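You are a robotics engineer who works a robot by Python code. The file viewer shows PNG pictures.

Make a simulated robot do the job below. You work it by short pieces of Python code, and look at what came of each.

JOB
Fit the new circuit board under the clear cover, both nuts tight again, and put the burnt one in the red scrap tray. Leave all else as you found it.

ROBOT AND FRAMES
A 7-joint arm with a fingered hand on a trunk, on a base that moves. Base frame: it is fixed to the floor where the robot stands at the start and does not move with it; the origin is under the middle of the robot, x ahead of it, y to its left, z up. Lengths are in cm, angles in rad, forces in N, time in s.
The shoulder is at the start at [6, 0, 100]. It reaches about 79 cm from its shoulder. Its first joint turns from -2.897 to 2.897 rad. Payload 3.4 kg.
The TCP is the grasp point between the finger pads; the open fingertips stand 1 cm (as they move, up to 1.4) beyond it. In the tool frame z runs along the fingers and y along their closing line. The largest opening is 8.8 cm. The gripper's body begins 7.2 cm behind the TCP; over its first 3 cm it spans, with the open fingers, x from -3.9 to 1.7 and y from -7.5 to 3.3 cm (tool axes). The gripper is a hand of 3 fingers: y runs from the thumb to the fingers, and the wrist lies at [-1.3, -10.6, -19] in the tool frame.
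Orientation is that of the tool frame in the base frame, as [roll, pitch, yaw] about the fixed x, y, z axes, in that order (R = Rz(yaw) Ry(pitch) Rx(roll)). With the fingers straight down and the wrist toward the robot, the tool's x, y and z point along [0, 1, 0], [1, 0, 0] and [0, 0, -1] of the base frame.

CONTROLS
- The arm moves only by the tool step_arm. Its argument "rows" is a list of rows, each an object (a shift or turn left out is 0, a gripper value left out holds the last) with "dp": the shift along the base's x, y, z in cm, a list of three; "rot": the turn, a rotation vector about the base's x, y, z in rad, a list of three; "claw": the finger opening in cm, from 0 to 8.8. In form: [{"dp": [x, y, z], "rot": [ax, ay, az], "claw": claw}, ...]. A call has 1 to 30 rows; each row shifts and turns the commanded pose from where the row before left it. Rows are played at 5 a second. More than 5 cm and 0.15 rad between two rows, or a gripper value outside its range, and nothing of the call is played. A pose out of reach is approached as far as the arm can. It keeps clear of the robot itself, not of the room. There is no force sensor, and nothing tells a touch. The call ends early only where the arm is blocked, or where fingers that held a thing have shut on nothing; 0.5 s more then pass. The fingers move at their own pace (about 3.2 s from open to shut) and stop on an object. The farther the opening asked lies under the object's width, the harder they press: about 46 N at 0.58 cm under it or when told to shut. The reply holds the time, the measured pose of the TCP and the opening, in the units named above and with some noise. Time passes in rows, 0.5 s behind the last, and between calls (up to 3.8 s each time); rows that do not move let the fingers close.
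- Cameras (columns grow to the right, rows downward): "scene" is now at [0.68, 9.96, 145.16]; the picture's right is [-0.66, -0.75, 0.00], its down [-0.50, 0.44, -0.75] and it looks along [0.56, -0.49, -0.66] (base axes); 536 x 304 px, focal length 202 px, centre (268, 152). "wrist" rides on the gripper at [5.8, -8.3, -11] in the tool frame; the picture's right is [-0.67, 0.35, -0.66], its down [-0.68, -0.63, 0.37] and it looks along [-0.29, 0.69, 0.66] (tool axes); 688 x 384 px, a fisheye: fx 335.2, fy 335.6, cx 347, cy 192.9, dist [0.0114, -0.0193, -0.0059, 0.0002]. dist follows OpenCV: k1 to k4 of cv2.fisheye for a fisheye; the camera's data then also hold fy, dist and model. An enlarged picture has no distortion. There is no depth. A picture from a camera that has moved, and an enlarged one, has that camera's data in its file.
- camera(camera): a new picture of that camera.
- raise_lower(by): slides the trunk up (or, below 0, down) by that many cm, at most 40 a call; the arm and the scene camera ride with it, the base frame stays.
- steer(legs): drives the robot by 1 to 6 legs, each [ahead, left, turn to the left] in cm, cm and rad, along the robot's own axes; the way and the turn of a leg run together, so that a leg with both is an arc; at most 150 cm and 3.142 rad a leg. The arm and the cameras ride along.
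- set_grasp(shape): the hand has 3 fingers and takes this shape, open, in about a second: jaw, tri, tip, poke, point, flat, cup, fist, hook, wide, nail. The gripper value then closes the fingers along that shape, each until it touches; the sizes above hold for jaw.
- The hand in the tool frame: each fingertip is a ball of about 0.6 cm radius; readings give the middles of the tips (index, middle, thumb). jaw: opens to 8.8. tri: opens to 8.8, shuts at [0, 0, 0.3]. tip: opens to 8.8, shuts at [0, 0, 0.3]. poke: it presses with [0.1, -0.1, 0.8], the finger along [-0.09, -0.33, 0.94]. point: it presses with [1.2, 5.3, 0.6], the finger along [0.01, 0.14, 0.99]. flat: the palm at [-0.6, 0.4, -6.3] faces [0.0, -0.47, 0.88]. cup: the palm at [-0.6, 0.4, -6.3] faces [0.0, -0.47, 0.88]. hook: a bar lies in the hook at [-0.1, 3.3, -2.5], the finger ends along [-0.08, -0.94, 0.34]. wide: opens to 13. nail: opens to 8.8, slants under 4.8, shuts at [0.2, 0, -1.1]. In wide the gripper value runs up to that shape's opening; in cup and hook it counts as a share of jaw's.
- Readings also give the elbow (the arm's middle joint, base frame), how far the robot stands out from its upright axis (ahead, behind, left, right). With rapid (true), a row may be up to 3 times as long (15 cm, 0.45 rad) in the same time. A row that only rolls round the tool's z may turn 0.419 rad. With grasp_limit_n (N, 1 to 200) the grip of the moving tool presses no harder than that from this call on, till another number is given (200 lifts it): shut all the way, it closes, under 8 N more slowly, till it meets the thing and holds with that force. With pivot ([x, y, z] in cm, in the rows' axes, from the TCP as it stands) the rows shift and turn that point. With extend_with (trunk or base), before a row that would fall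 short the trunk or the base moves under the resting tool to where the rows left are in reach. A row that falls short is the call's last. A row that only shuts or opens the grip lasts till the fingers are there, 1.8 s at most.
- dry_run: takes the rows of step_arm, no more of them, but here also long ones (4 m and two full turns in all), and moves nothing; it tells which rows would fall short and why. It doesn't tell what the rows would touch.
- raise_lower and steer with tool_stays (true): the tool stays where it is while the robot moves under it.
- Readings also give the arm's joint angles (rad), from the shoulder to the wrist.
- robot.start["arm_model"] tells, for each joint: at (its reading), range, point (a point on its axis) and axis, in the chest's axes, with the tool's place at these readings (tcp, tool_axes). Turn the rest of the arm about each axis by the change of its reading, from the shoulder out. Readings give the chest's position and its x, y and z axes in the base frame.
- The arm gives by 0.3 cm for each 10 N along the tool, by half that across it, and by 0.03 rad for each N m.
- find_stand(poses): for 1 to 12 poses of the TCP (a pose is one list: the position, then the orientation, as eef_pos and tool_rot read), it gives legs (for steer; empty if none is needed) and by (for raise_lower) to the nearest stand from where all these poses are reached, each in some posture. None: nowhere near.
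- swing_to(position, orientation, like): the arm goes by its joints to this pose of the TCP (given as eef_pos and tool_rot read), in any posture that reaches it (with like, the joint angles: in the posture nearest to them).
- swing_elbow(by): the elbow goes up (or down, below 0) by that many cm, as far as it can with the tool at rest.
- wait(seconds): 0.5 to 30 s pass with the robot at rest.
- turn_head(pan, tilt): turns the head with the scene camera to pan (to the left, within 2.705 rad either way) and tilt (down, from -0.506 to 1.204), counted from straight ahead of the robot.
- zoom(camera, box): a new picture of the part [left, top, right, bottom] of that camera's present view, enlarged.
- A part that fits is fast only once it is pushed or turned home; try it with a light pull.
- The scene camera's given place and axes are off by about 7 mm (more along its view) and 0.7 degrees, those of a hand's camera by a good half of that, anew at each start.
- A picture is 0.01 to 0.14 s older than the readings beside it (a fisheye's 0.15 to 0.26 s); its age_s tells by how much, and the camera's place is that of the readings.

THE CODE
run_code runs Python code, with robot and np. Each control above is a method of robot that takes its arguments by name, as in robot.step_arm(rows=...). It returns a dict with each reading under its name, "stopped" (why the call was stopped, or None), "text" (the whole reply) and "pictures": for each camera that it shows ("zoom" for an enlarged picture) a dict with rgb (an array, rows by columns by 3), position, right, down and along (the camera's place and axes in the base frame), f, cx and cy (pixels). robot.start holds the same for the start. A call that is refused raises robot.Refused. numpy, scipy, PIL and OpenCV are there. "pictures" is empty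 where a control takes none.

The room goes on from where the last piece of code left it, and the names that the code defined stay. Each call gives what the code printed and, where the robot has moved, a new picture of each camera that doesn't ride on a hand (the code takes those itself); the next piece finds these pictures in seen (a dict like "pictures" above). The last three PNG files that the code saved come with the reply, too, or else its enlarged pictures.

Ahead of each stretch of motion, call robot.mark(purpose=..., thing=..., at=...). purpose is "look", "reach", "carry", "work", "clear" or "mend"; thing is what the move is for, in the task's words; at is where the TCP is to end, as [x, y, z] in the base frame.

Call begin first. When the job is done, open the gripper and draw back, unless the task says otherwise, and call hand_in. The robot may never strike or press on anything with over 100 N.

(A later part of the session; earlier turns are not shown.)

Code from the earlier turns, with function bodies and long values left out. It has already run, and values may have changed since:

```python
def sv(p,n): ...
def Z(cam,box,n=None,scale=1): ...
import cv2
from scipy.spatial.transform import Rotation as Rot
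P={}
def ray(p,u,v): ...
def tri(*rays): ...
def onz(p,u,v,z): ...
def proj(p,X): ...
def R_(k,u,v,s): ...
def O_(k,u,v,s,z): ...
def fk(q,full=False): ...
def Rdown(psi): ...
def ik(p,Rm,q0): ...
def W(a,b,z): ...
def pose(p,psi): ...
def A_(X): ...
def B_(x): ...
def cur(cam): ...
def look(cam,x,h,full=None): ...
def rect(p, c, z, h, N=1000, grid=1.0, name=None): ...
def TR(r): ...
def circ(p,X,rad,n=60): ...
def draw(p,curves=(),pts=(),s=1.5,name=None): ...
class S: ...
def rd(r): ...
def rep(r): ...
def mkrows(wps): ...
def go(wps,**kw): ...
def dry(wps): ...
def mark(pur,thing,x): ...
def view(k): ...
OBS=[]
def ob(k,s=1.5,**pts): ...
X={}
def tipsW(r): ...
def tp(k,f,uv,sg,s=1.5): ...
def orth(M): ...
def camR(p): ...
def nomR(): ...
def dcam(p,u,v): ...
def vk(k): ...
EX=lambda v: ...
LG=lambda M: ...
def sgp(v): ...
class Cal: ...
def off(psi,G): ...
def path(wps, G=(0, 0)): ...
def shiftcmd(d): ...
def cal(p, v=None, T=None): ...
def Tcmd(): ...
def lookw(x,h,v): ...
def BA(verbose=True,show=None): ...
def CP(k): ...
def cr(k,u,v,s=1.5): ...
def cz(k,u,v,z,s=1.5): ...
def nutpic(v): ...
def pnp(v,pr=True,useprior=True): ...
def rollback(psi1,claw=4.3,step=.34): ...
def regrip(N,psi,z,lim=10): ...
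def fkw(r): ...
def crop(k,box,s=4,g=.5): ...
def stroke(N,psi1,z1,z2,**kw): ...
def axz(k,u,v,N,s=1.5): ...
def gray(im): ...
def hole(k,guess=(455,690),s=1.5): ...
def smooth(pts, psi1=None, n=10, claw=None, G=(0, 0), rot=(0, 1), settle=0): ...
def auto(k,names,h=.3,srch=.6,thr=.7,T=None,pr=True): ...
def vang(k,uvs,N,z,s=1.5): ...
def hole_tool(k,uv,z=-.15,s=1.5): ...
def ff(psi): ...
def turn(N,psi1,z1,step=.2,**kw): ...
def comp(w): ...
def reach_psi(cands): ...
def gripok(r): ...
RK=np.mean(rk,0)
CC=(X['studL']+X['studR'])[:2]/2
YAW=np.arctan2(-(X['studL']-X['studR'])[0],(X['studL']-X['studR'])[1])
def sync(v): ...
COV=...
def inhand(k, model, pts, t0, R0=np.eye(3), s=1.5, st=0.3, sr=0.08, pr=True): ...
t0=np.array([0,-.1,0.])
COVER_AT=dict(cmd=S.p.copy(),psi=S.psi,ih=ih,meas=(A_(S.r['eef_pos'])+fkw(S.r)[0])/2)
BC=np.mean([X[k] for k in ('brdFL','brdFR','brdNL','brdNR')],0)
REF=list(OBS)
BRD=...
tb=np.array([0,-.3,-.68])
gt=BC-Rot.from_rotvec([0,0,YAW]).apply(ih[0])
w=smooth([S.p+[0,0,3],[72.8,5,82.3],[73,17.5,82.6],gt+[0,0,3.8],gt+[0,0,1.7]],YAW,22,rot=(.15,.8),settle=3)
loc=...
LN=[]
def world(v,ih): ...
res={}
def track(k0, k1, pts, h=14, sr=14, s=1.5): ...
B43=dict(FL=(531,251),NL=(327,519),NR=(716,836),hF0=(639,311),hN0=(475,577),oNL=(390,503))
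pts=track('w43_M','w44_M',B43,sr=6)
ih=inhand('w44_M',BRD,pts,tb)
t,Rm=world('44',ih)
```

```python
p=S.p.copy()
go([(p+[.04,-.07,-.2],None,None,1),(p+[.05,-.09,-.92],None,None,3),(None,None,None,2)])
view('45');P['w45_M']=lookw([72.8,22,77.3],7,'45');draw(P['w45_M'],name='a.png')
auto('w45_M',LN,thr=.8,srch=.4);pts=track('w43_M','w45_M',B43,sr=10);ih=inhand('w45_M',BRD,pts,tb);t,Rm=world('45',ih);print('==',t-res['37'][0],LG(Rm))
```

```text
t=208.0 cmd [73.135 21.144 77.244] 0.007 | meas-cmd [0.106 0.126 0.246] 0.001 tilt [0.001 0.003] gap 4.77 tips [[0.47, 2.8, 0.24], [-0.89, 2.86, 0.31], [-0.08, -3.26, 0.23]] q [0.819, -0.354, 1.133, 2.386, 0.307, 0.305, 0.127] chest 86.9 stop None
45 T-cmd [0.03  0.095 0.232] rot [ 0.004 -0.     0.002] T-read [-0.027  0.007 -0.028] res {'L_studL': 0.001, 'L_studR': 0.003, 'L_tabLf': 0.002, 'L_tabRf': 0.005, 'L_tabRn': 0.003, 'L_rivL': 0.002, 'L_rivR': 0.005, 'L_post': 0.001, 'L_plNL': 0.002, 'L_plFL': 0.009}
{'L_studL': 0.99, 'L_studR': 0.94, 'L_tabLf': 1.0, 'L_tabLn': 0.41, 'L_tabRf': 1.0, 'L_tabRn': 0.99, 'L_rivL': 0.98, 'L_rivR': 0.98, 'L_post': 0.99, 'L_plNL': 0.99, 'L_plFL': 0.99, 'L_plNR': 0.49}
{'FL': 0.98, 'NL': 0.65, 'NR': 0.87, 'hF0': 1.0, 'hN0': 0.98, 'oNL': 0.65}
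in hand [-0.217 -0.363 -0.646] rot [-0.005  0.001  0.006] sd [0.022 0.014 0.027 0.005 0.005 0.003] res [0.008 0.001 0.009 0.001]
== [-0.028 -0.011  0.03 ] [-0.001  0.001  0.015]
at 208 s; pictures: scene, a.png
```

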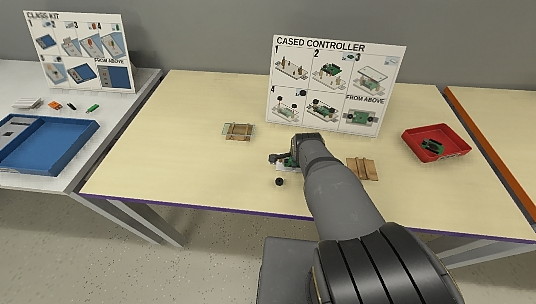

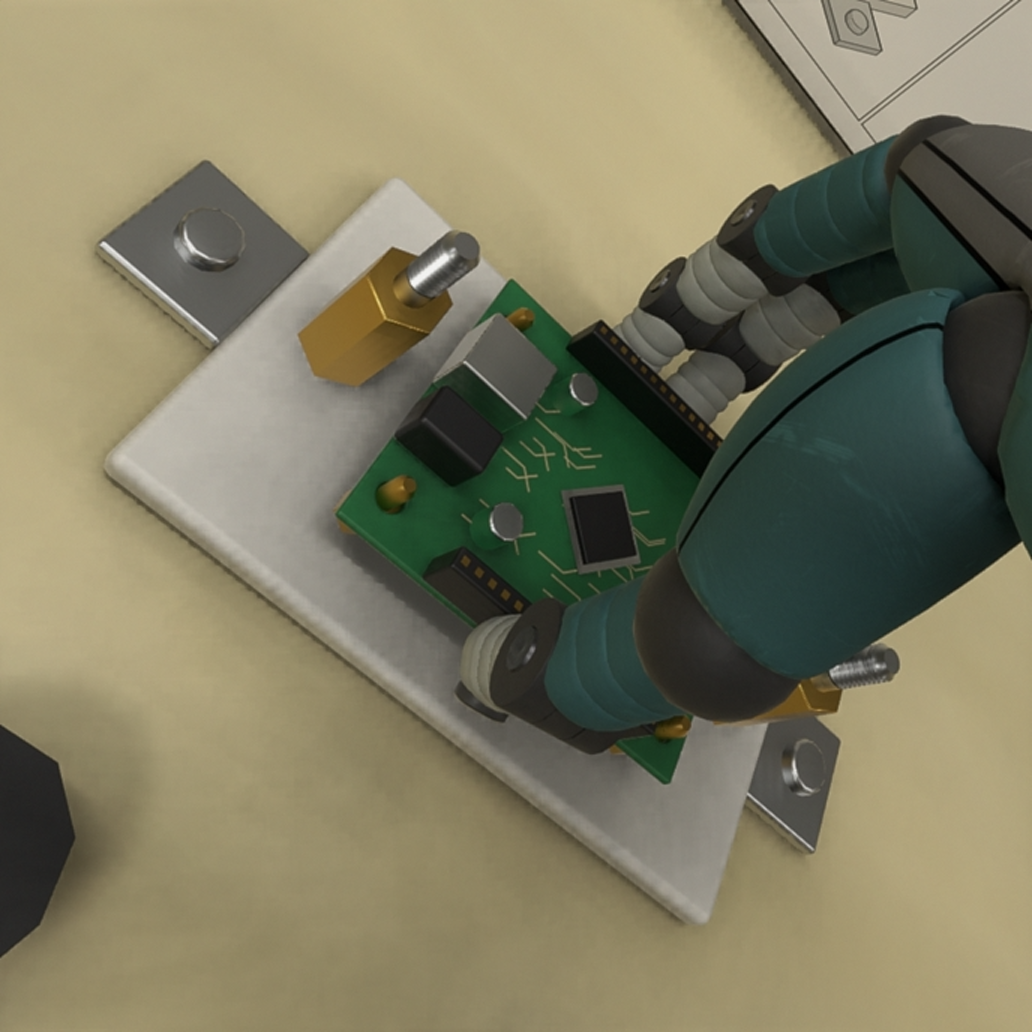

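```python
mark('clear','new circuit board',S.p+[0,0,3])
go([(None,None,7.3,1)])
view('46');P['w46_M']=lookw([72.8,22,77.3],7,'46');draw(P['w46_M'],name='a.png')
auto('w46_M',LN,thr=.8,srch=.4)
B36=dict(FL=(491,285),NL=(294,545),NR=(666,851),hF0=(594,343),hN0=(437,599))
r36=world('36',inhand('w36_M',BRD,B36,tb))
pts=track('w36_M','w46_M',B36,sr=16);ih=inhand('w46_M',BRD,pts,tb);t,Rm=world('46',ih);print('==',t-r36[0],LG(Rm@r36[1].T))
if abs(t-r36[0]).max()<.08:
    ihc=COVER_AT['ih'];gc=COVER_AT['meas']+ihc[0]-np.array([-.03,-.12,.04]);psc=COVER_AT['psi']+LG(ihc[1])[2];print(gc,psc)
    mark('reach','clear cover',gc)
    w=smooth([S.p+[0,0,3],[74,23,82],[81,35,82],gc+[-.1,0,2.8],gc+[-.1,0,.3]],psc,16,settle=2)
    dry(w);go(w)
    view('47');P['w47_M']=lookw([RK[0],RK[1]+1,77],7.5,'47');draw(P['w47_M'],name='b.png')
    P['s47_ctl']=Z('scene',[268,143,324,175]);draw(P['s47_ctl'],s=2,name='c.png')
```

```text
t=209.6 cmd [73.135 21.144 77.244] 0.007 | meas-cmd [0.128 0.07  0.096] 0.002 tilt [-0.001  0.002] gap 7.28 tips [[0.52, 4.21, 0.27], [-0.94, 4.18, 0.26], [-0.03, -4.4, 0.27]] q [0.822, -0.349, 1.138, 2.389, 0.304, 0.298, 0.127] chest 86.89 stop None
46 T-cmd [0.049 0.077 0.023] rot [0.003 0.002 0.005] T-read [-0.015 -0.08  -0.002] res {'L_studL': 0.001, 'L_studR': 0.001, 'L_tabLf': 0.001, 'L_tabRf': 0.001, 'L_tabRn': 0.001, 'L_rivL': 0.001, 'L_rivR': 0.001, 'L_post': 0.001, 'L_plNL': 0.0, 'L_plFL': 0.001}
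{'L_studL': 1.0, 'L_studR': 0.89, 'L_tabLf': 1.0, 'L_tabLn': 0.41, 'L_tabRf': 1.0, 'L_tabRn': 0.99, 'L_rivL': 0.97, 'L_rivR': 0.98, 'L_post': 0.99, 'L_plNL': 0.99, 'L_plFL': 0.99, 'L_plNR': 0.49}
in hand [-0.039 -0.303 -0.648] rot [-0.007 -0.006  0.003] sd [0.021 0.013 0.026 0.005 0.005 0.002] res [0.005 0.015 0.005 0.009 0.012]
{'FL': 1.0, 'NL': 0.99, 'NR': 1.0, 'hF0': 1.0, 'hN0': 0.99}
in hand [-0.18  -0.367 -0.491] rot [-0.01  -0.007  0.003] sd [0.02  0.013 0.025 0.005 0.005 0.002] res [0.005 0.019 0.005 0.008 0.017]
== [ 0.034 -0.03  -0.   ] [-0.    -0.001  0.002]
[85.168 42.097 76.92 ] 0.02759036556676355
every row is in reach
fingertips at the last pose, as now bent (base frame): [[98.8, 7.4, 76.8], [98.3, 6.0, 76.8], [90.6, 9.9, 76.9]]
t=213.3 cmd [85.068 42.097 77.22 ] 0.028 | meas-cmd [ 0.095  0.078 -0.27 ] -0.001 tilt [ 0.001 -0.008] gap 7.15 tips [[0.52, 4.21, 0.27], [-0.94, 4.18, 0.26], [0.03, -4.33, 0.23]] q [1.787, -0.881, 2.115, 1.382, 0.49, 0.681, 0.426] chest 86.89 stop None
at 213 s; pictures: scene, a.png, b.png, c.png
```

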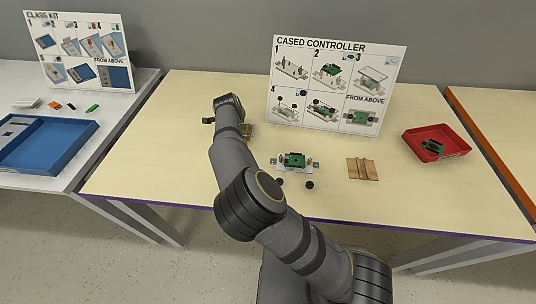

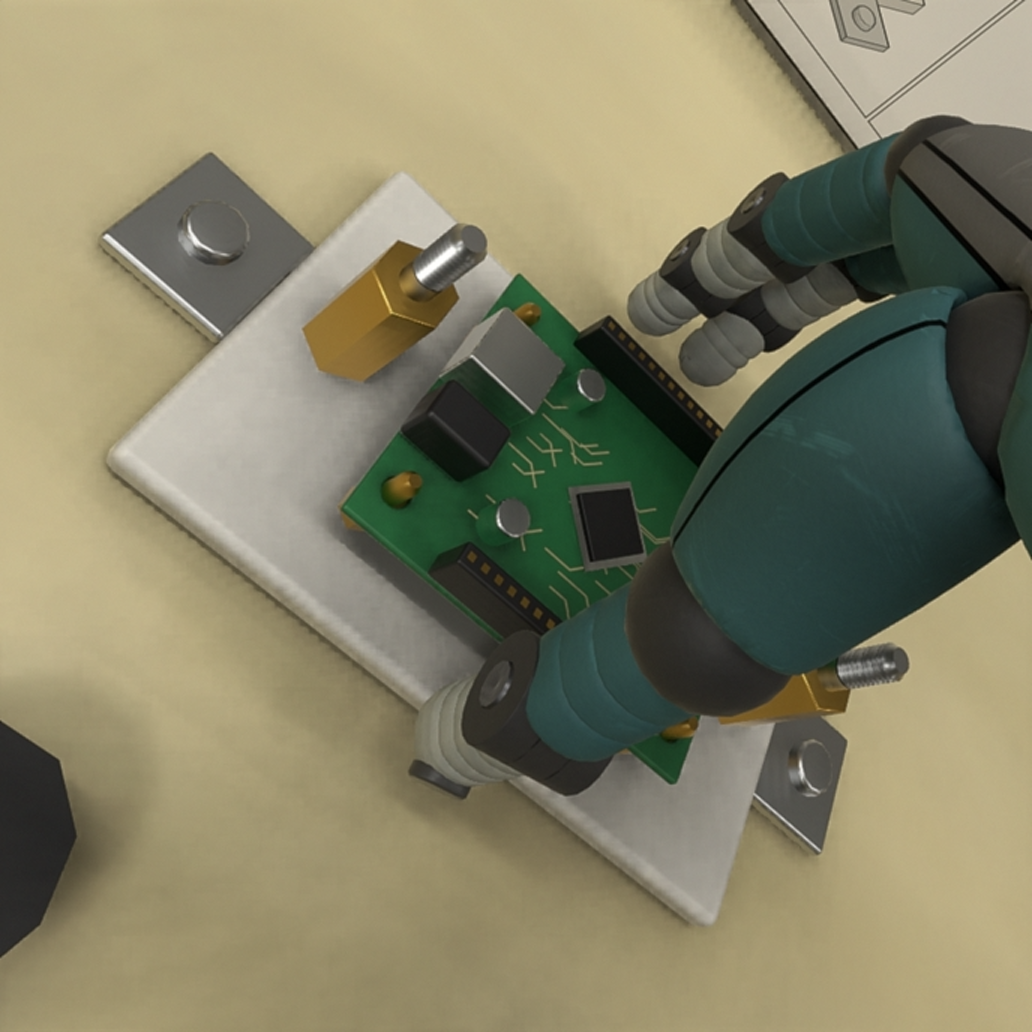

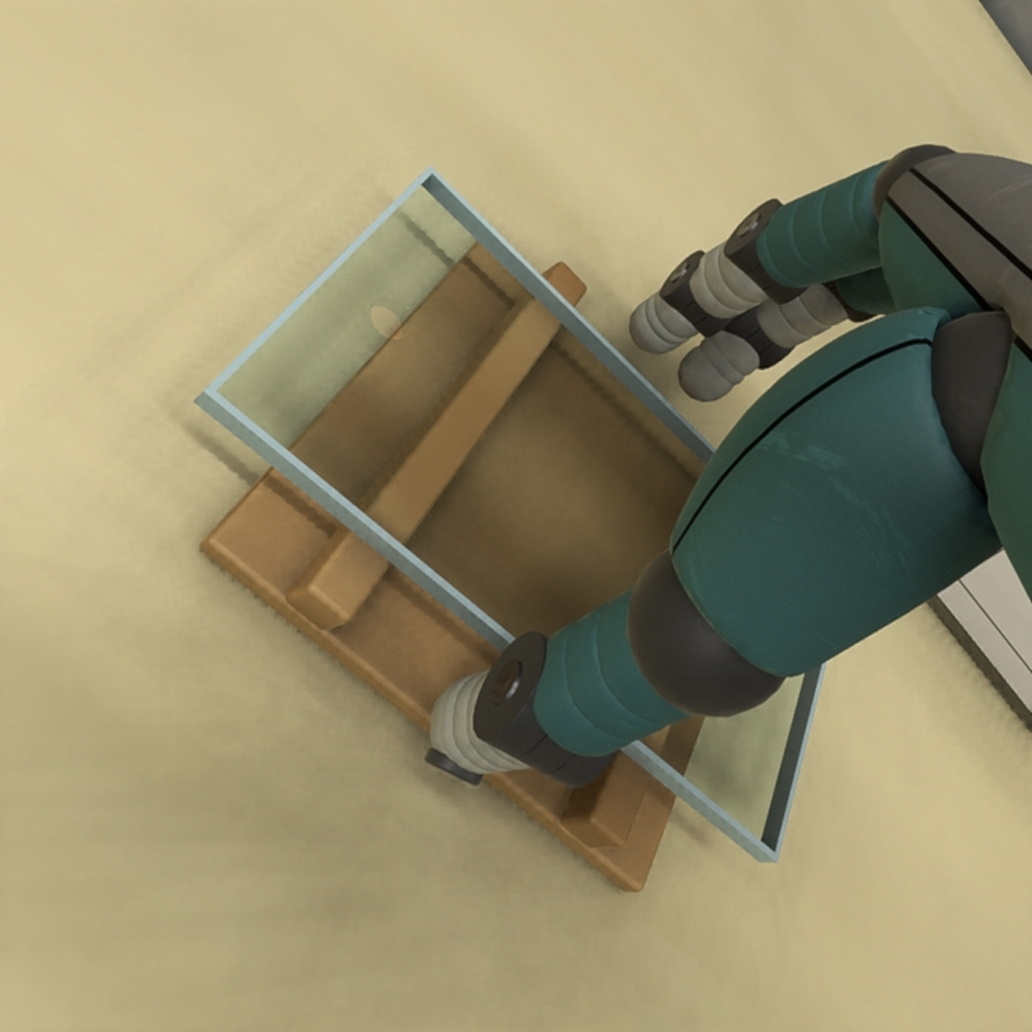

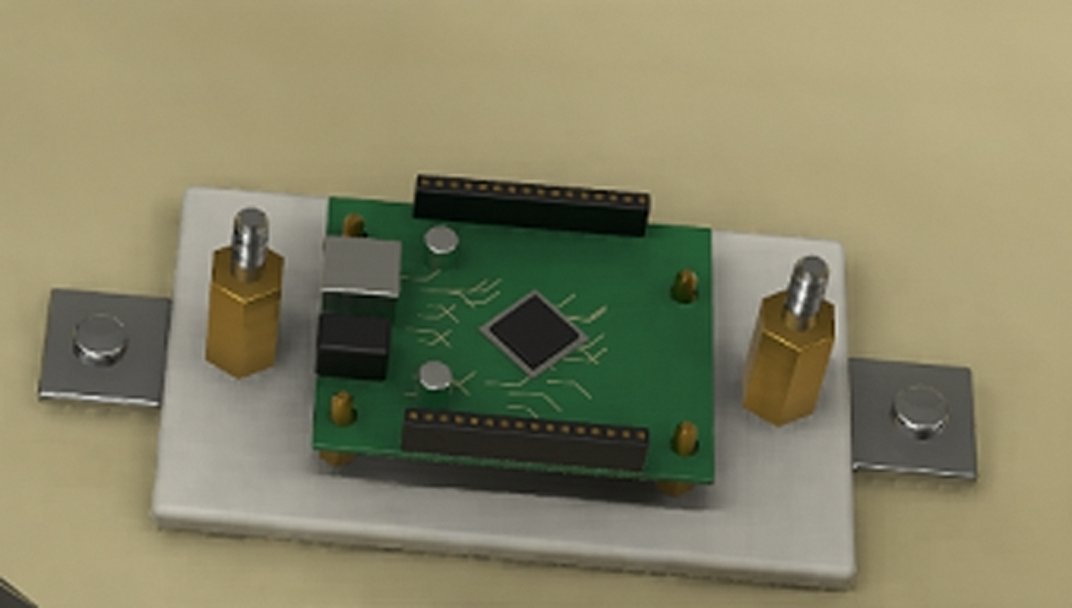

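```python
C47=dict(FL=(431,167),NL=(207,389),NR=(779,859),HL=(385,320),NLb=(193,400),NRb=(761,862))
ih=inhand('w47_M',COV,C47,t0)
dw=Rot.from_rotvec([0,0,S.psi]).apply(ih[0]-np.array([-.04,-.14,.04]));print(dw)
if abs(dw).max()<.5:
    go([(S.p+dw,None,6.6,1),(None,None,None,1),(None,None,0,1)],grasp_limit_n=10)
    view('48');P['w48_M']=lookw([RK[0],RK[1]+1,77],7.5,'48');draw(P['w48_M'],name='b.png')
    pts=track('w47_M','w48_M',C47,h=10,sr=16);ih=inhand('w48_M',COV,pts,t0)
```

```text
in hand [-0.138 -0.131 -0.152] rot [-0.001  0.011  0.009] sd [0.018 0.007 0.02  0.006 0.007 0.003] res [0.023 0.024 0.018 0.042 0.016 0.022]
[-0.098  0.007 -0.192]
t=215.2 cmd [84.97  42.104 77.028] 0.028 | meas-cmd [ 0.115  0.191 -0.198] -0.001 tilt [ 0.003 -0.008] gap 5.42 tips [[0.55, 3.35, 0.44], [-1.06, 3.4, 0.47], [0.01, -3.21, 0.33]] q [1.782, -0.883, 2.115, 1.388, 0.49, 0.679, 0.429] chest 86.89 stop None
{'FL': 1.0, 'NL': 0.93, 'NR': 0.99, 'HL': 0.99, 'NLb': 0.94, 'NRb': 0.99}
in hand [ 0.182 -0.182  0.036] rot [-0.009  0.004 -0.004] sd [0.018 0.007 0.019 0.006 0.007 0.003] res [0.018 0.021 0.018 0.028 0.017 0.019]
at 215 s; pictures: scene, b.png
```

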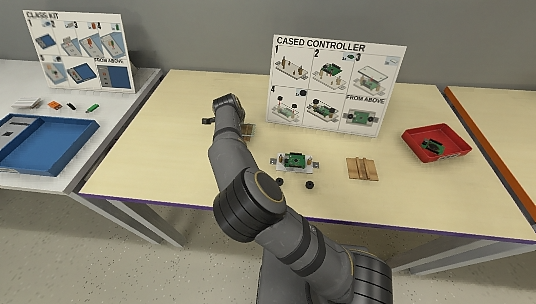

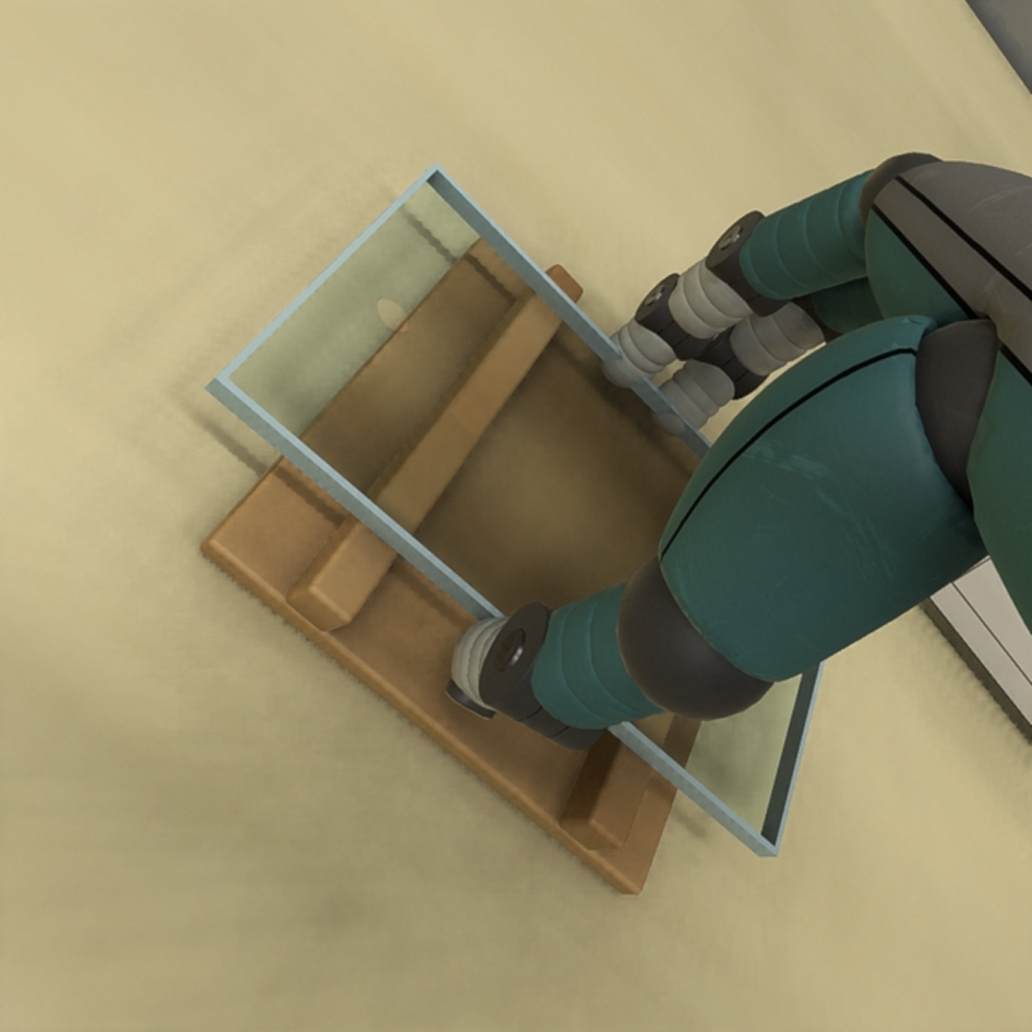

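```python
C48=pts
gt=np.array([*CC,78.39])-ih[0]
mark('carry','clear cover',gt)
w=smooth([S.p+[0,0,2.5],[81,35,82],[74.2,23,82.6],gt+[0,0,3.2],gt+[0,0,2.3]],YAW,17,settle=3)
dry(w);go(w)
view('49');P['w49_M']=lookw([72.8,22,79.3],7.6,'49');draw(P['w49_M'],name='a.png')
r32=None
OBS[:]=[o for o in OBS if o[0]!='w32_M']
auto('w32_M',LN,thr=.85,srch=.4);r32=world('32',inhand('w32_M',COV,dict(FL=(438,139),NL=(188,382),NR=(817,914),NLb=(174,390),NRb=(799,917)),t0));print('seat',r32[0],LG(r32[1]))
auto('w49_M',LN,thr=.85,srch=.4);pts=track('w48_M','w49_M',C48,h=10,sr=12);ih=inhand('w49_M',COV,pts,t0);t,Rm=world('49',ih);print('==',t-r32[0],LG(Rm@r32[1].T))
```

```text
every row is in reach
fingertips at the last pose, as now bent (base frame): [[79.0, -7.5, 80.1], [78.5, -8.9, 80.1], [72.7, -5.6, 80.2]]
t=219.3 cmd [72.808 21.061 80.654] 0.007 | meas-cmd [ 0.22   0.041 -0.194] 0.001 tilt [ 0.002 -0.002] gap 5.42 tips [[0.5, 3.28, 0.4], [-0.98, 3.41, 0.31], [0.01, -3.21, 0.33]] q [0.656, -0.4, 0.944, 2.347, 0.276, 0.422, 0.133] chest 86.85 stop None
32 T-cmd [-0.027  0.048  0.003] rot [0.001 0.002 0.006] T-read [-0.085  0.067  0.139] res {'L_studL': 0.003, 'L_tabLf': 0.003, 'L_rivL': 0.008, 'L_rivR': 0.002, 'L_post': 0.003, 'L_plNL': 0.008}
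{'L_studL': 0.94, 'L_studR': 0.45, 'L_tabLf': 1.0, 'L_tabLn': 0.43, 'L_tabRf': 0.64, 'L_tabRn': 0.69, 'L_rivL': 0.97, 'L_rivR': 0.99, 'L_post': 0.99, 'L_plNL': 0.99, 'L_plFL': 0.53, 'L_plNR': 0.48}
in hand [-0.02  -0.145  0.051] rot [-0.001 -0.001 -0.003] sd [0.018 0.007 0.02  0.006 0.007 0.003] res [0.001 0.025 0.026 0.027 0.027]
seat [72.944 20.882 78.434] [-0.     0.001  0.007]
49 T-cmd [ 0.131  0.037 -0.069] rot [-0.001 -0.001  0.005] T-read [-0.04  -0.029  0.093] res {'L_studL': 0.01, 'L_tabLf': 0.005, 'L_tabRf': 0.008, 'L_tabRn': 0.002, 'L_rivL': 0.01, 'L_post': 0.004, 'L_plNL': 0.017}
{'L_studL': 0.94, 'L_studR': 0.13, 'L_tabLf': 1.0, 'L_tabLn': 0.4, 'L_tabRf': 0.99, 'L_tabRn': 0.99, 'L_rivL': 0.94, 'L_rivR': 0.37, 'L_post': 0.94, 'L_plNL': 0.98, 'L_plFL': 0.67, 'L_plNR': 0.48}
{'FL': 0.99, 'NL': 0.51, 'NR': 0.97, 'HL': 0.61, 'NLb': 0.47, 'NRb': 0.98}
in hand [ 0.208 -0.12  -0.007] rot [-0.027  0.044 -0.03 ] sd [0.079 0.12  0.028 0.049 0.044 0.036] res [0.   0.01 0.01]
== [0.204 0.098 2.145] [-0.028  0.041 -0.025]
at 219 s; pictures: scene, a.png
```

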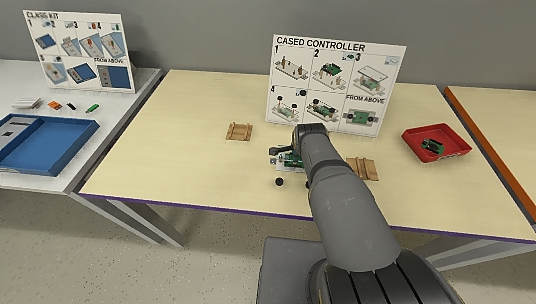

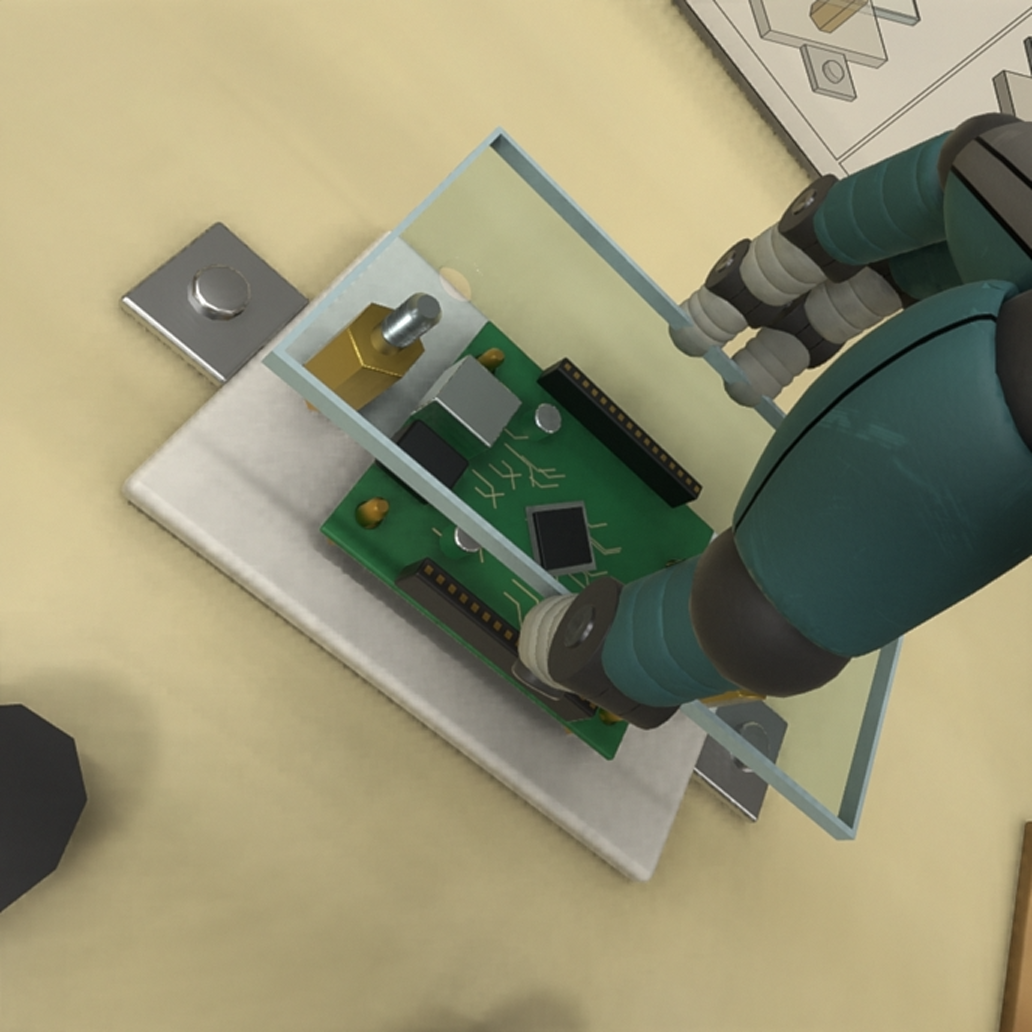

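```python
P['w49_L']=lookw([72.6,26,80],3.6,'49');draw(P['w49_L'],name='a.png');print(pts)
ih=inhand('w49_M',COV,dict(FL=(499,126),NL=(276,347),NR=(856,836),HL=(455,283),NLb=(261,361),NRb=(839,839)),t0);t,Rm=world('49',ih);print('==',t-r32[0],LG(Rm@r32[1].T))
```

```text
{'FL': (np.float64(499.9), np.float64(126.4)), 'NR': (np.float64(856.5), np.float64(836.0)), 'NRb': (np.float64(837.9), np.float64(839.0))}
in hand [ 0.099 -0.203  0.044] rot [0.001 0.02  0.006] sd [0.018 0.007 0.019 0.005 0.007 0.003] res [0.015 0.023 0.023 0.02  0.024 0.024]
== [0.096 0.013 2.196] [0.    0.018 0.011]
at 219 s; pictures: a.png
```

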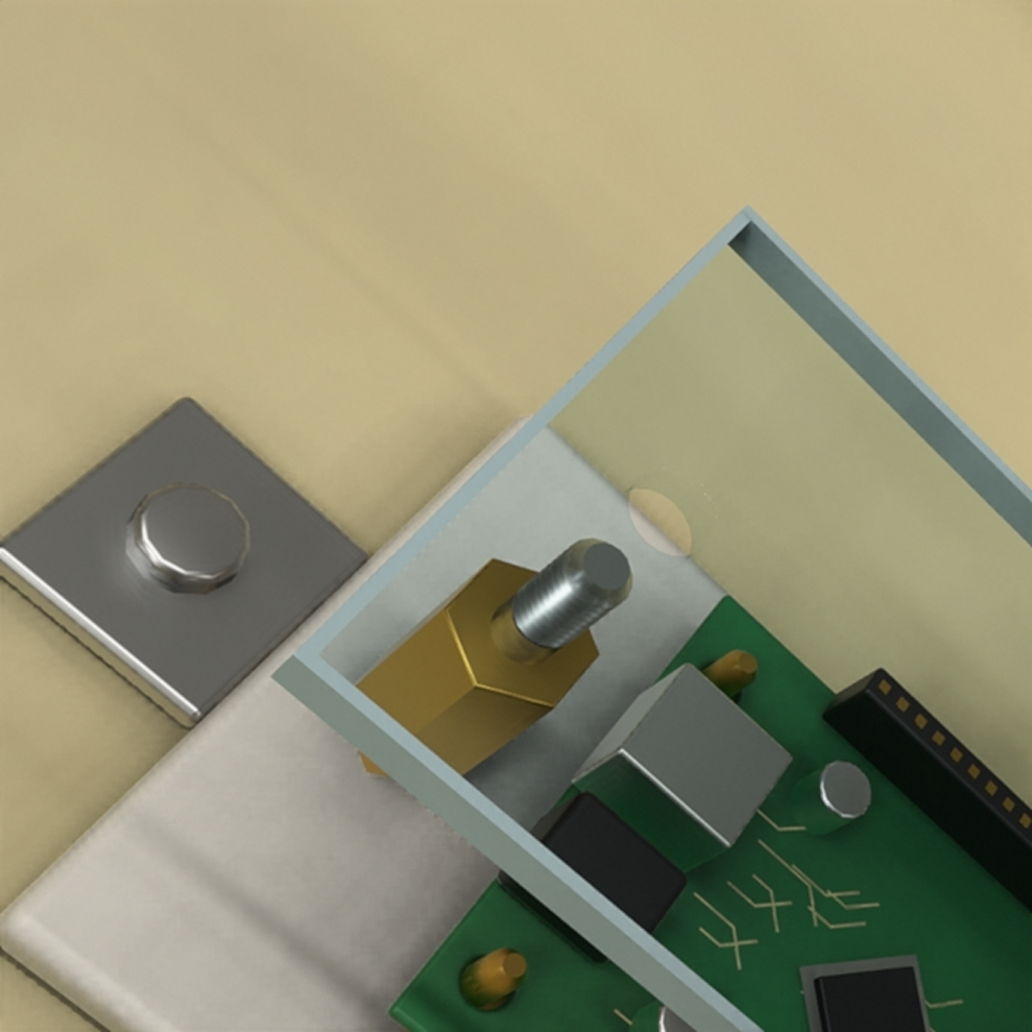

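```python
go([(S.p+[-.07,-.03,-.65],S.psi-.009,None,2),(None,None,None,2)])
view('50');P['w50_M']=lookw([72.8,22,78.7],7.6,'50');draw(P['w50_M'],name='a.png')
P['w50_L']=lookw([72.6,26,79.4],3.6,'50');draw(P['w50_L'],s=1,name='b.png')
C49=dict(FL=(499,126),NL=(276,347),NR=(856,836),HL=(455,283),NLb=(261,361),NRb=(839,839))
auto('w50_M',LN,thr=.85,srch=.4);t,Rm=world('50',ih);print('==',t-r32[0],t[:2]-CC,LG(Rm@r32[1].T))
pts=track('w49_M','w50_M',C49,h=8,sr=4);ih2=inhand('w50_M',COV,pts,t0)
```

```text
t=220.2 cmd [72.738 21.031 80.004] -0.002 | meas-cmd [ 0.011  0.209 -0.064] 0.002 tilt [ 0.004 -0.006] gap 5.45 tips [[0.45, 3.44, 0.46], [-0.92, 3.38, 0.45], [0.01, -3.21, 0.33]] q [0.672, -0.4, 0.97, 2.363, 0.271, 0.4, 0.154] chest 86.85 stop None
50 T-cmd [ 0.071  0.1   -0.038] rot [-0.002 -0.002  0.005] T-read [ 0.094 -0.087  0.082] res {'L_studL': 0.007, 'L_tabLf': 0.002, 'L_tabRf': 0.005, 'L_tabRn': 0.005, 'L_rivL': 0.002, 'L_rivR': 0.003, 'L_post': 0.001, 'L_plNL': 0.009}
{'L_studL': 0.94, 'L_studR': 0.17, 'L_tabLf': 1.0, 'L_tabLn': 0.4, 'L_tabRf': 1.0, 'L_tabRn': 0.93, 'L_rivL': 0.95, 'L_rivR': 0.97, 'L_post': 0.95, 'L_plNL': 0.98, 'L_plFL': 0.61, 'L_plNR': 0.47}
== [-0.035  0.046  1.577] [-0.081  0.049] [-0.     0.017  0.003]
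{'FL': 1.0, 'NL': 0.94, 'NR': 0.99, 'HL': 0.08, 'NLb': 0.9, 'NRb': 0.99}
in hand [ 0.116 -0.227  0.038] rot [0.025 0.021 0.005] sd [0.018 0.008 0.02  0.005 0.006 0.003] res [0.005 0.018 0.028 0.022 0.026]
at 220 s; pictures: scene, a.png, b.png
```

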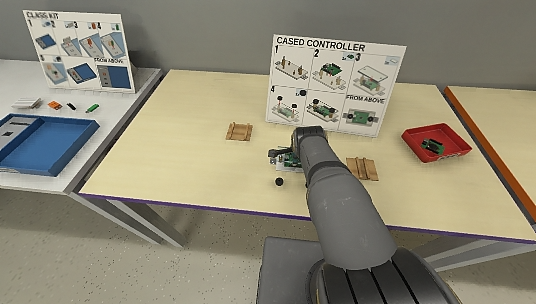

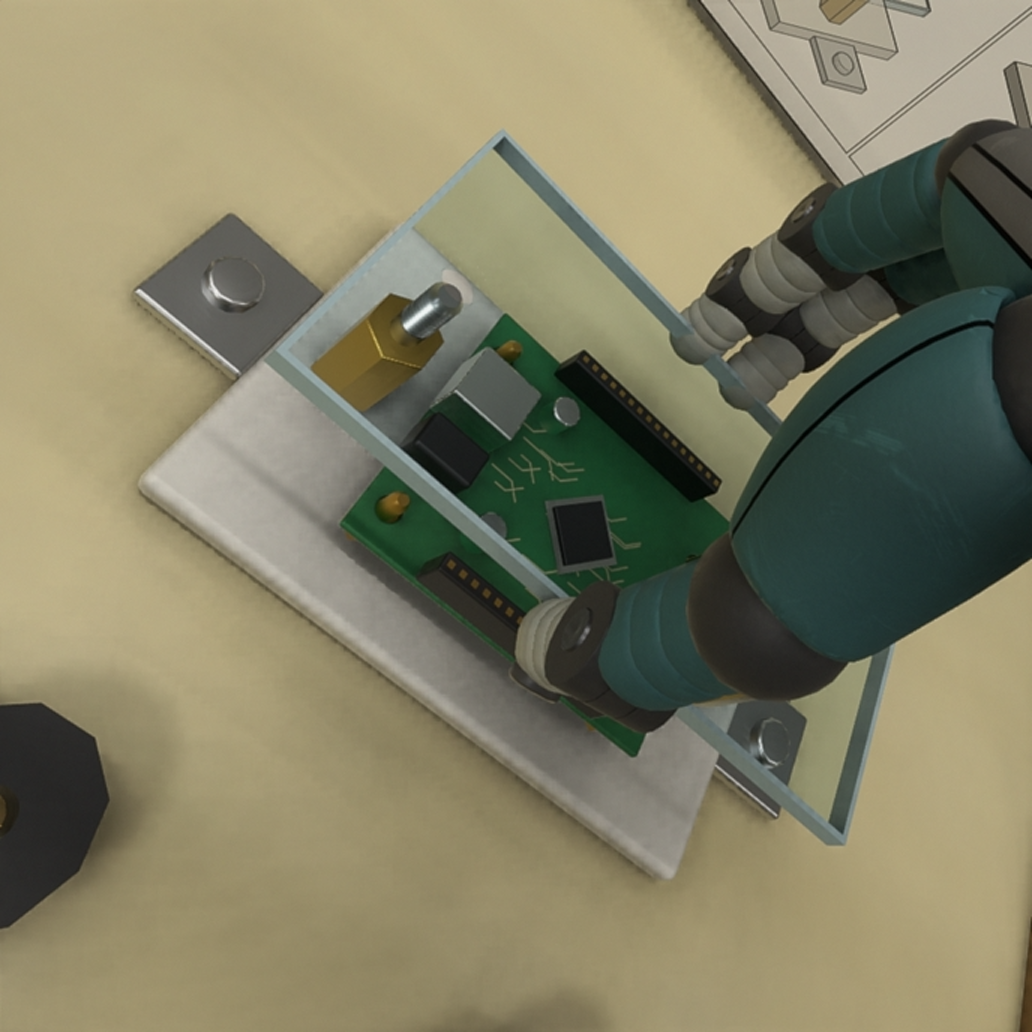

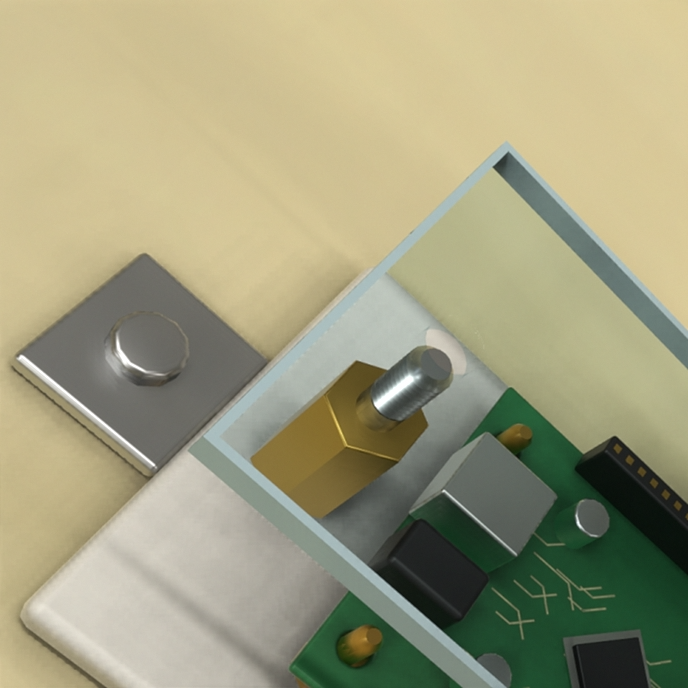

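```python
p=S.p.copy()
go([(p+[.03,-.04,-.2],None,None,1),(p+[.03,-.06,-.75],None,None,2),(None,None,None,1)])
view('51');P['w51_M']=lookw([72.8,22,78.2],7.6,'51');draw(P['w51_M'],name='a.png')
auto('w51_M',LN,thr=.85,srch=.4);C50=pts
pts=track('w50_M','w51_M',C50,h=8,sr=8);ih2=inhand('w51_M',COV,pts,t0);t,Rm=world('51',ih2);print('==',t-r32[0],t[:2]-CC,LG(Rm@r32[1].T))
```

```text
t=221.2 cmd [72.768 20.971 79.254] -0.002 | meas-cmd [ 0.176  0.098 -0.054] 0.002 tilt [ 0.004 -0.004] gap 5.45 tips [[0.45, 3.44, 0.46], [-0.92, 3.38, 0.45], [0.01, -3.21, 0.33]] q [0.688, -0.386, 0.991, 2.375, 0.262, 0.374, 0.161] chest 86.85 stop None
51 T-cmd [-0.012  0.091  0.126] rot [-0.002 -0.002  0.005] T-read [-0.108 -0.027  0.179] res {'L_studL': 0.003, 'L_tabLf': 0.001, 'L_tabRf': 0.011, 'L_rivL': 0.001, 'L_rivR': 0.01, 'L_post': 0.003, 'L_plNL': 0.007}
{'L_studL': 0.93, 'L_studR': 0.44, 'L_tabLf': 1.0, 'L_tabLn': 0.4, 'L_tabRf': 1.0, 'L_tabRn': 0.57, 'L_rivL': 0.95, 'L_rivR': 0.97, 'L_post': 0.97, 'L_plNL': 0.98, 'L_plFL': 0.62, 'L_plNR': 0.46}
{'FL': 1.0, 'NL': 0.89, 'NR': 1.0, 'NLb': 0.89, 'NRb': 1.0}
in hand [ 0.147 -0.198  0.027] rot [-0.002  0.011  0.001] sd [0.018 0.008 0.02  0.006 0.007 0.003] res [0.014 0.038 0.024 0.048 0.018]
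== [-0.04  -0.018  0.974] [-0.086 -0.015] [-0.003  0.008 -0.003]
at 221 s; pictures: scene, a.png
```

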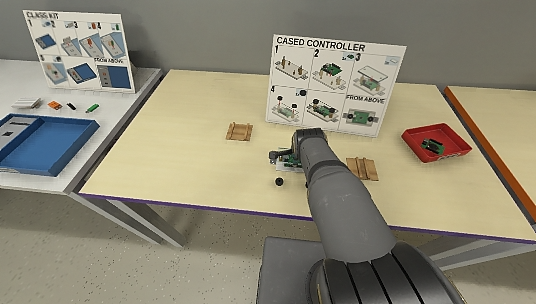

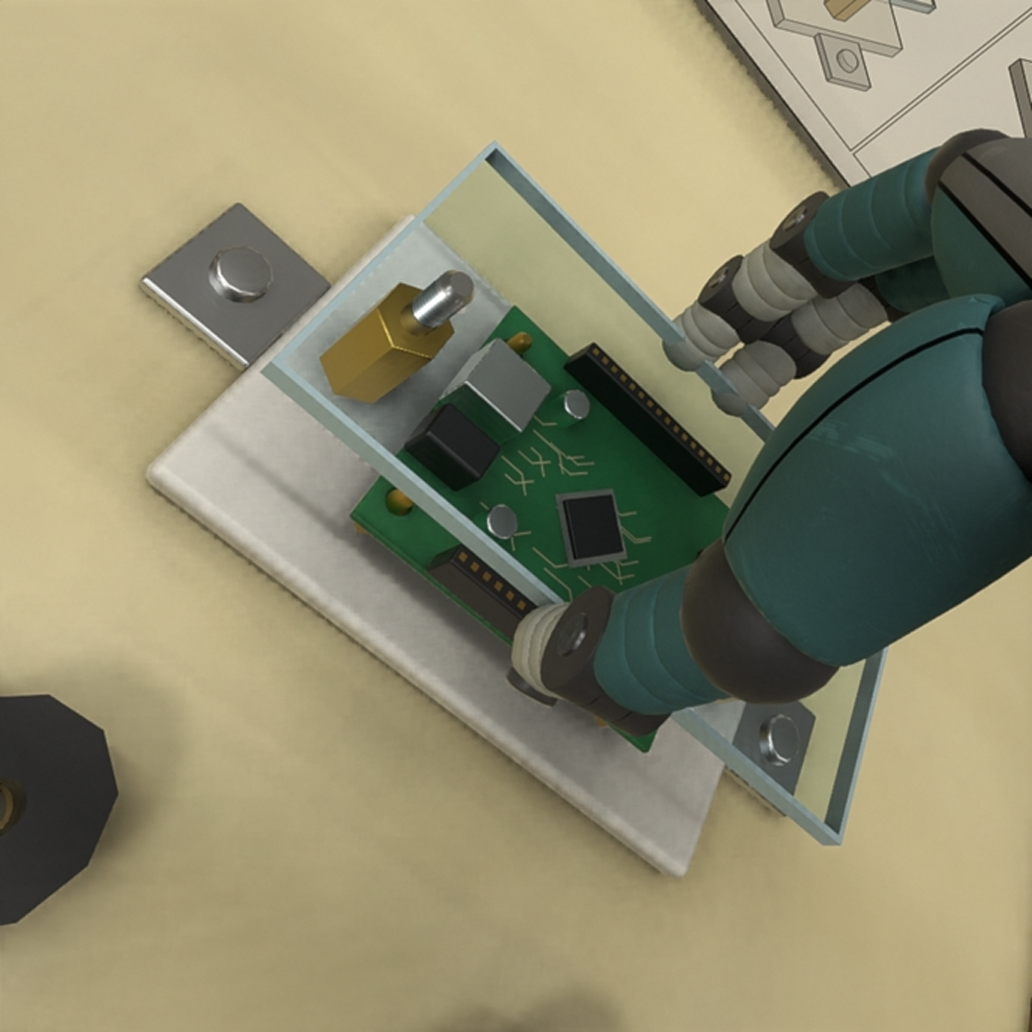

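```python
p=S.p.copy()
go([(p+[.04,-.02,-1.0],None,None,4),(None,None,None,2)])
view('52');P['w52_M']=lookw([72.8,22,77.6],7.6,'52');draw(P['w52_M'],name='a.png')
auto('w52_M',LN,thr=.85,srch=.4);C51=pts
pts=track('w51_M','w52_M',C51,h=8,sr=10);ih2=inhand('w52_M',COV,pts,t0);t,Rm=world('52',ih2);print('==',t-r32[0],t[:2]-CC,LG(Rm@r32[1].T))
if abs(t-r32[0]).max()<.12:
    mark('clear','clear cover',S.p+[0,0,3])
    go([(None,None,7.4,1)])
    view('53');P['w53_M']=lookw([72.8,22,77.6],7.6,'53');draw(P['w53_M'],name='a.png')
    auto('w53_M',LN,thr=.85,srch=.4);pts=track('w52_M','w53_M',pts,h=8,sr=10);ih2=inhand('w53_M',COV,pts,t0);t,Rm=world('53',ih2);print('==',t-r32[0],t[:2]-CC,LG(Rm@r32[1].T))
    P['w53_N']=lookw([65,25.5,76],3.5,'53');rect(CP('w53_N'),[65,25.5],76.31,2,600,name='b.png')
    sv(P['w53'],'c.png')
```

```text
t=222.4 cmd [72.808 20.951 78.254] -0.002 | meas-cmd [ 0.13   0.051 -0.024] 0.002 tilt [ 0.006 -0.006] gap 5.43 tips [[0.45, 3.44, 0.46], [-0.92, 3.38, 0.45], [0.01, -3.21, 0.33]] q [0.724, -0.367, 1.038, 2.388, 0.248, 0.337, 0.18] chest 86.86 stop None
52 T-cmd [0.059 0.058 0.118] rot [-0.004 -0.005  0.004] T-read [-0.009  0.026  0.115] res {'L_studL': 0.002, 'L_tabLf': 0.002, 'L_tabRf': 0.016, 'L_rivL': 0.001, 'L_rivR': 0.016, 'L_post': 0.001, 'L_plNL': 0.002}
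{'L_studL': 0.96, 'L_studR': 0.49, 'L_tabLf': 1.0, 'L_tabLn': 0.41, 'L_tabRf': 0.9, 'L_tabRn': 0.79, 'L_rivL': 0.96, 'L_rivR': 0.98, 'L_post': 0.97, 'L_plNL': 0.99, 'L_plFL': 0.62, 'L_plNR': 0.48}
{'FL': 0.99, 'NL': 0.97, 'NR': 0.99, 'NLb': 0.94, 'NRb': 0.98}
in hand [ 0.122 -0.154  0.113] rot [-0.007  0.014 -0.   ] sd [0.018 0.007 0.02  0.006 0.007 0.003] res [0.019 0.047 0.029 0.061 0.023]
== [ 0.045 -0.027  0.052] [-0.001 -0.024] [-0.01   0.008 -0.006]
t=223.8 cmd [72.808 20.951 78.254] -0.002 | meas-cmd [ 0.117  0.057 -0.134] 0.002 tilt [ 0.004 -0.006] gap 7.55 tips [[0.58, 4.26, 0.44], [-0.94, 4.34, 0.39], [-0.03, -4.27, 0.27]] q [0.728, -0.365, 1.04, 2.389, 0.246, 0.333, 0.18] chest 86.85 stop None
53 T-cmd [ 0.065  0.033 -0.007] rot [-0.003 -0.003  0.004] T-read [-0.033 -0.029  0.089] res {'L_studL': 0.002, 'L_tabLf': 0.002, 'L_tabRf': 0.015, 'L_rivL': 0.001, 'L_rivR': 0.016, 'L_post': 0.001, 'L_plNL': 0.002}
{'L_studL': 0.97, 'L_studR': 0.52, 'L_tabLf': 0.99, 'L_tabLn': 0.42, 'L_tabRf': 0.92, 'L_tabRn': 0.78, 'L_rivL': 0.96, 'L_rivR': 0.97, 'L_post': 0.97, 'L_plNL': 0.99, 'L_plFL': 0.57, 'L_plNR': 0.48}
{'FL': 1.0, 'NL': 0.99, 'NR': 1.0, 'NLb': 0.99, 'NRb': 0.99}
in hand [ 0.132 -0.13   0.234] rot [-0.007  0.011 -0.   ] sd [0.018 0.007 0.02  0.006 0.007 0.003] res [0.019 0.047 0.03  0.061 0.024]
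== [ 0.061 -0.028  0.048] [ 0.015 -0.025] [-0.01   0.007 -0.005]
at 224 s; pictures: scene, a.png, b.png, c.png
```

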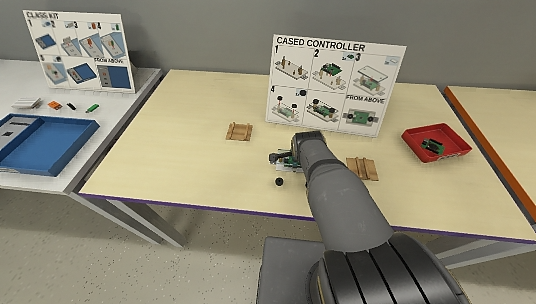

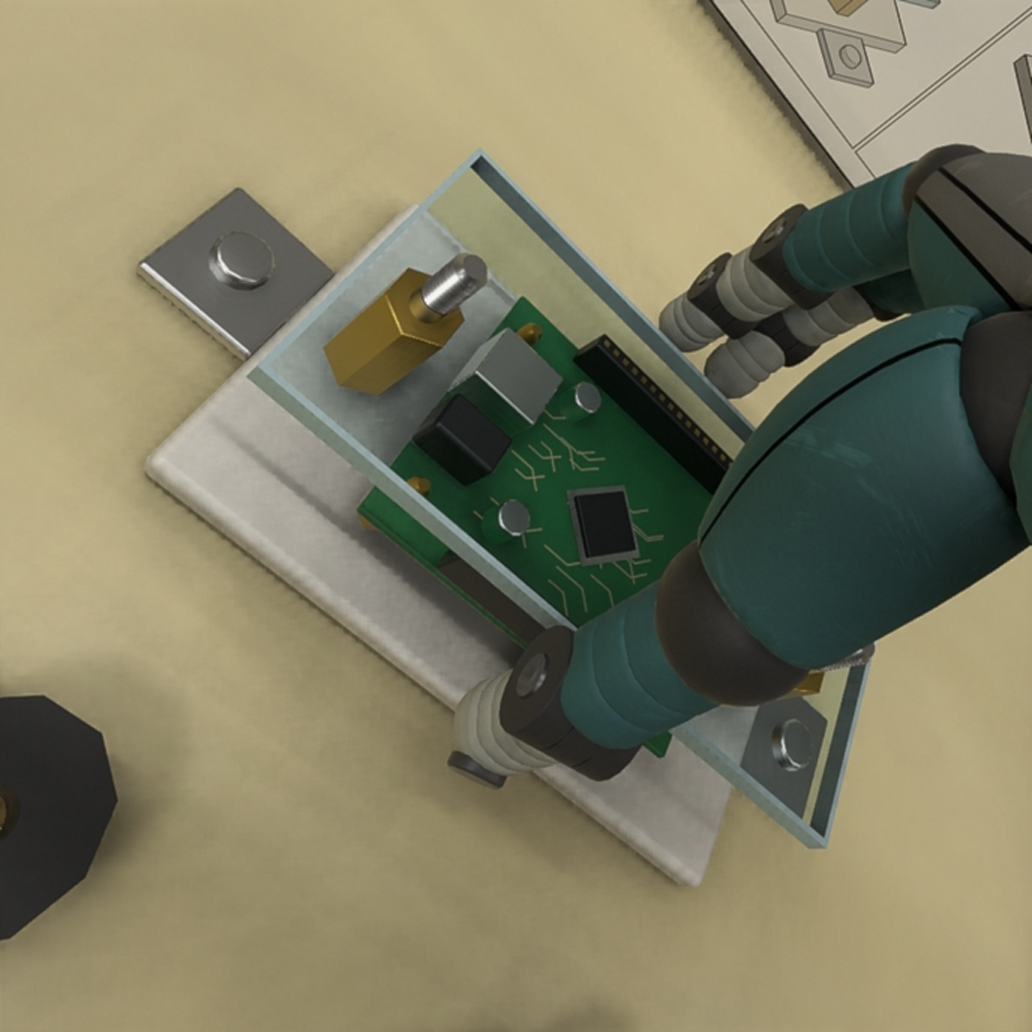

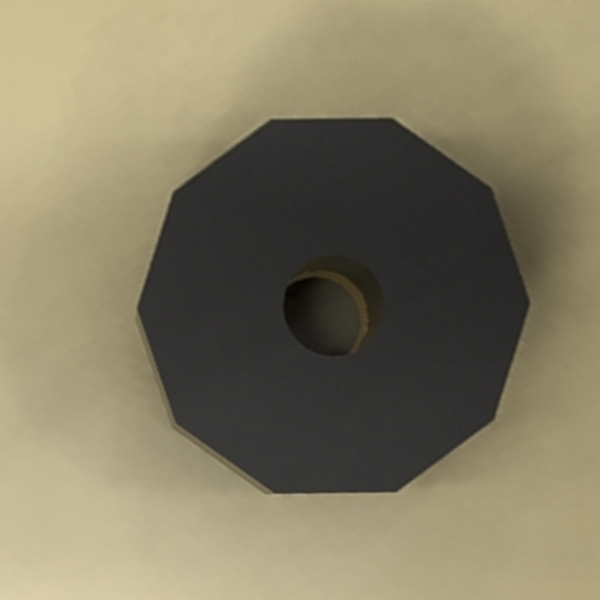

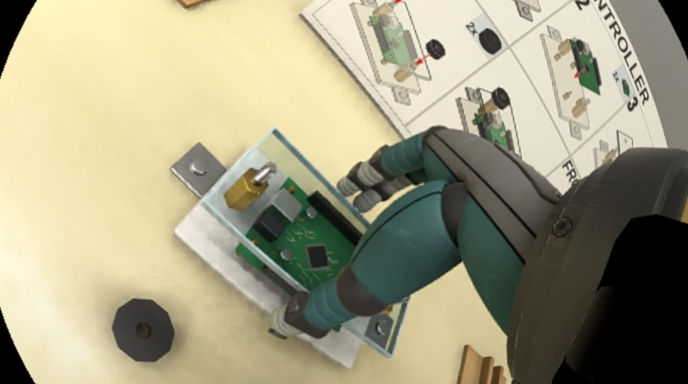

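```python
sync('53')
TL_=np.array([64.97,25.27]);GN=(-.22,0.)
mark('reach','left nut',[*TL_,76.2])
w=smooth([S.p+off(S.psi,GN)+[0,0,2.8],[70.5,22.5,82.7],[66,24.9,81.8],[*TL_,79],[*TL_,76.4]],1.85,19,G=GN,rot=(.15,.85),settle=2)
w=[(p,ps,3.8 if i>4 else None,n) for i,(p,ps,c,n) in enumerate(w)]
dry(w);go(w)
view('54');draw(nutpic('54'),name='a.png');h=hole('w54_n');print(h);sv(P['w54'],'b.png');print(fkw(S.r)[0]-S.p)
```

```text
every row is in reach
fingertips at the last pose, as now bent (base frame): [[69.5, 4.3, 75.9], [70.9, 4.2, 75.9], [69.2, -4.3, 76.0]]
t=228.1 cmd [64.759 25.209 76.4  ] 1.850 | meas-cmd [ 0.149 -0.002 -0.18 ] -0.001 tilt [ 0.002 -0.001] gap 3.78 tips [[0.49, 2.53, 0.35], [-0.92, 2.57, 0.39], [0.01, -2.44, 0.25]] q [-0.134, 0.058, 0.056, 2.213, 0.749, 1.07, -2.091] chest 86.85 stop None
((451.75, 645.25), 0.95)
[ 0.391 -0.055 -0.092]
at 228 s; pictures: scene, a.png, b.png
```

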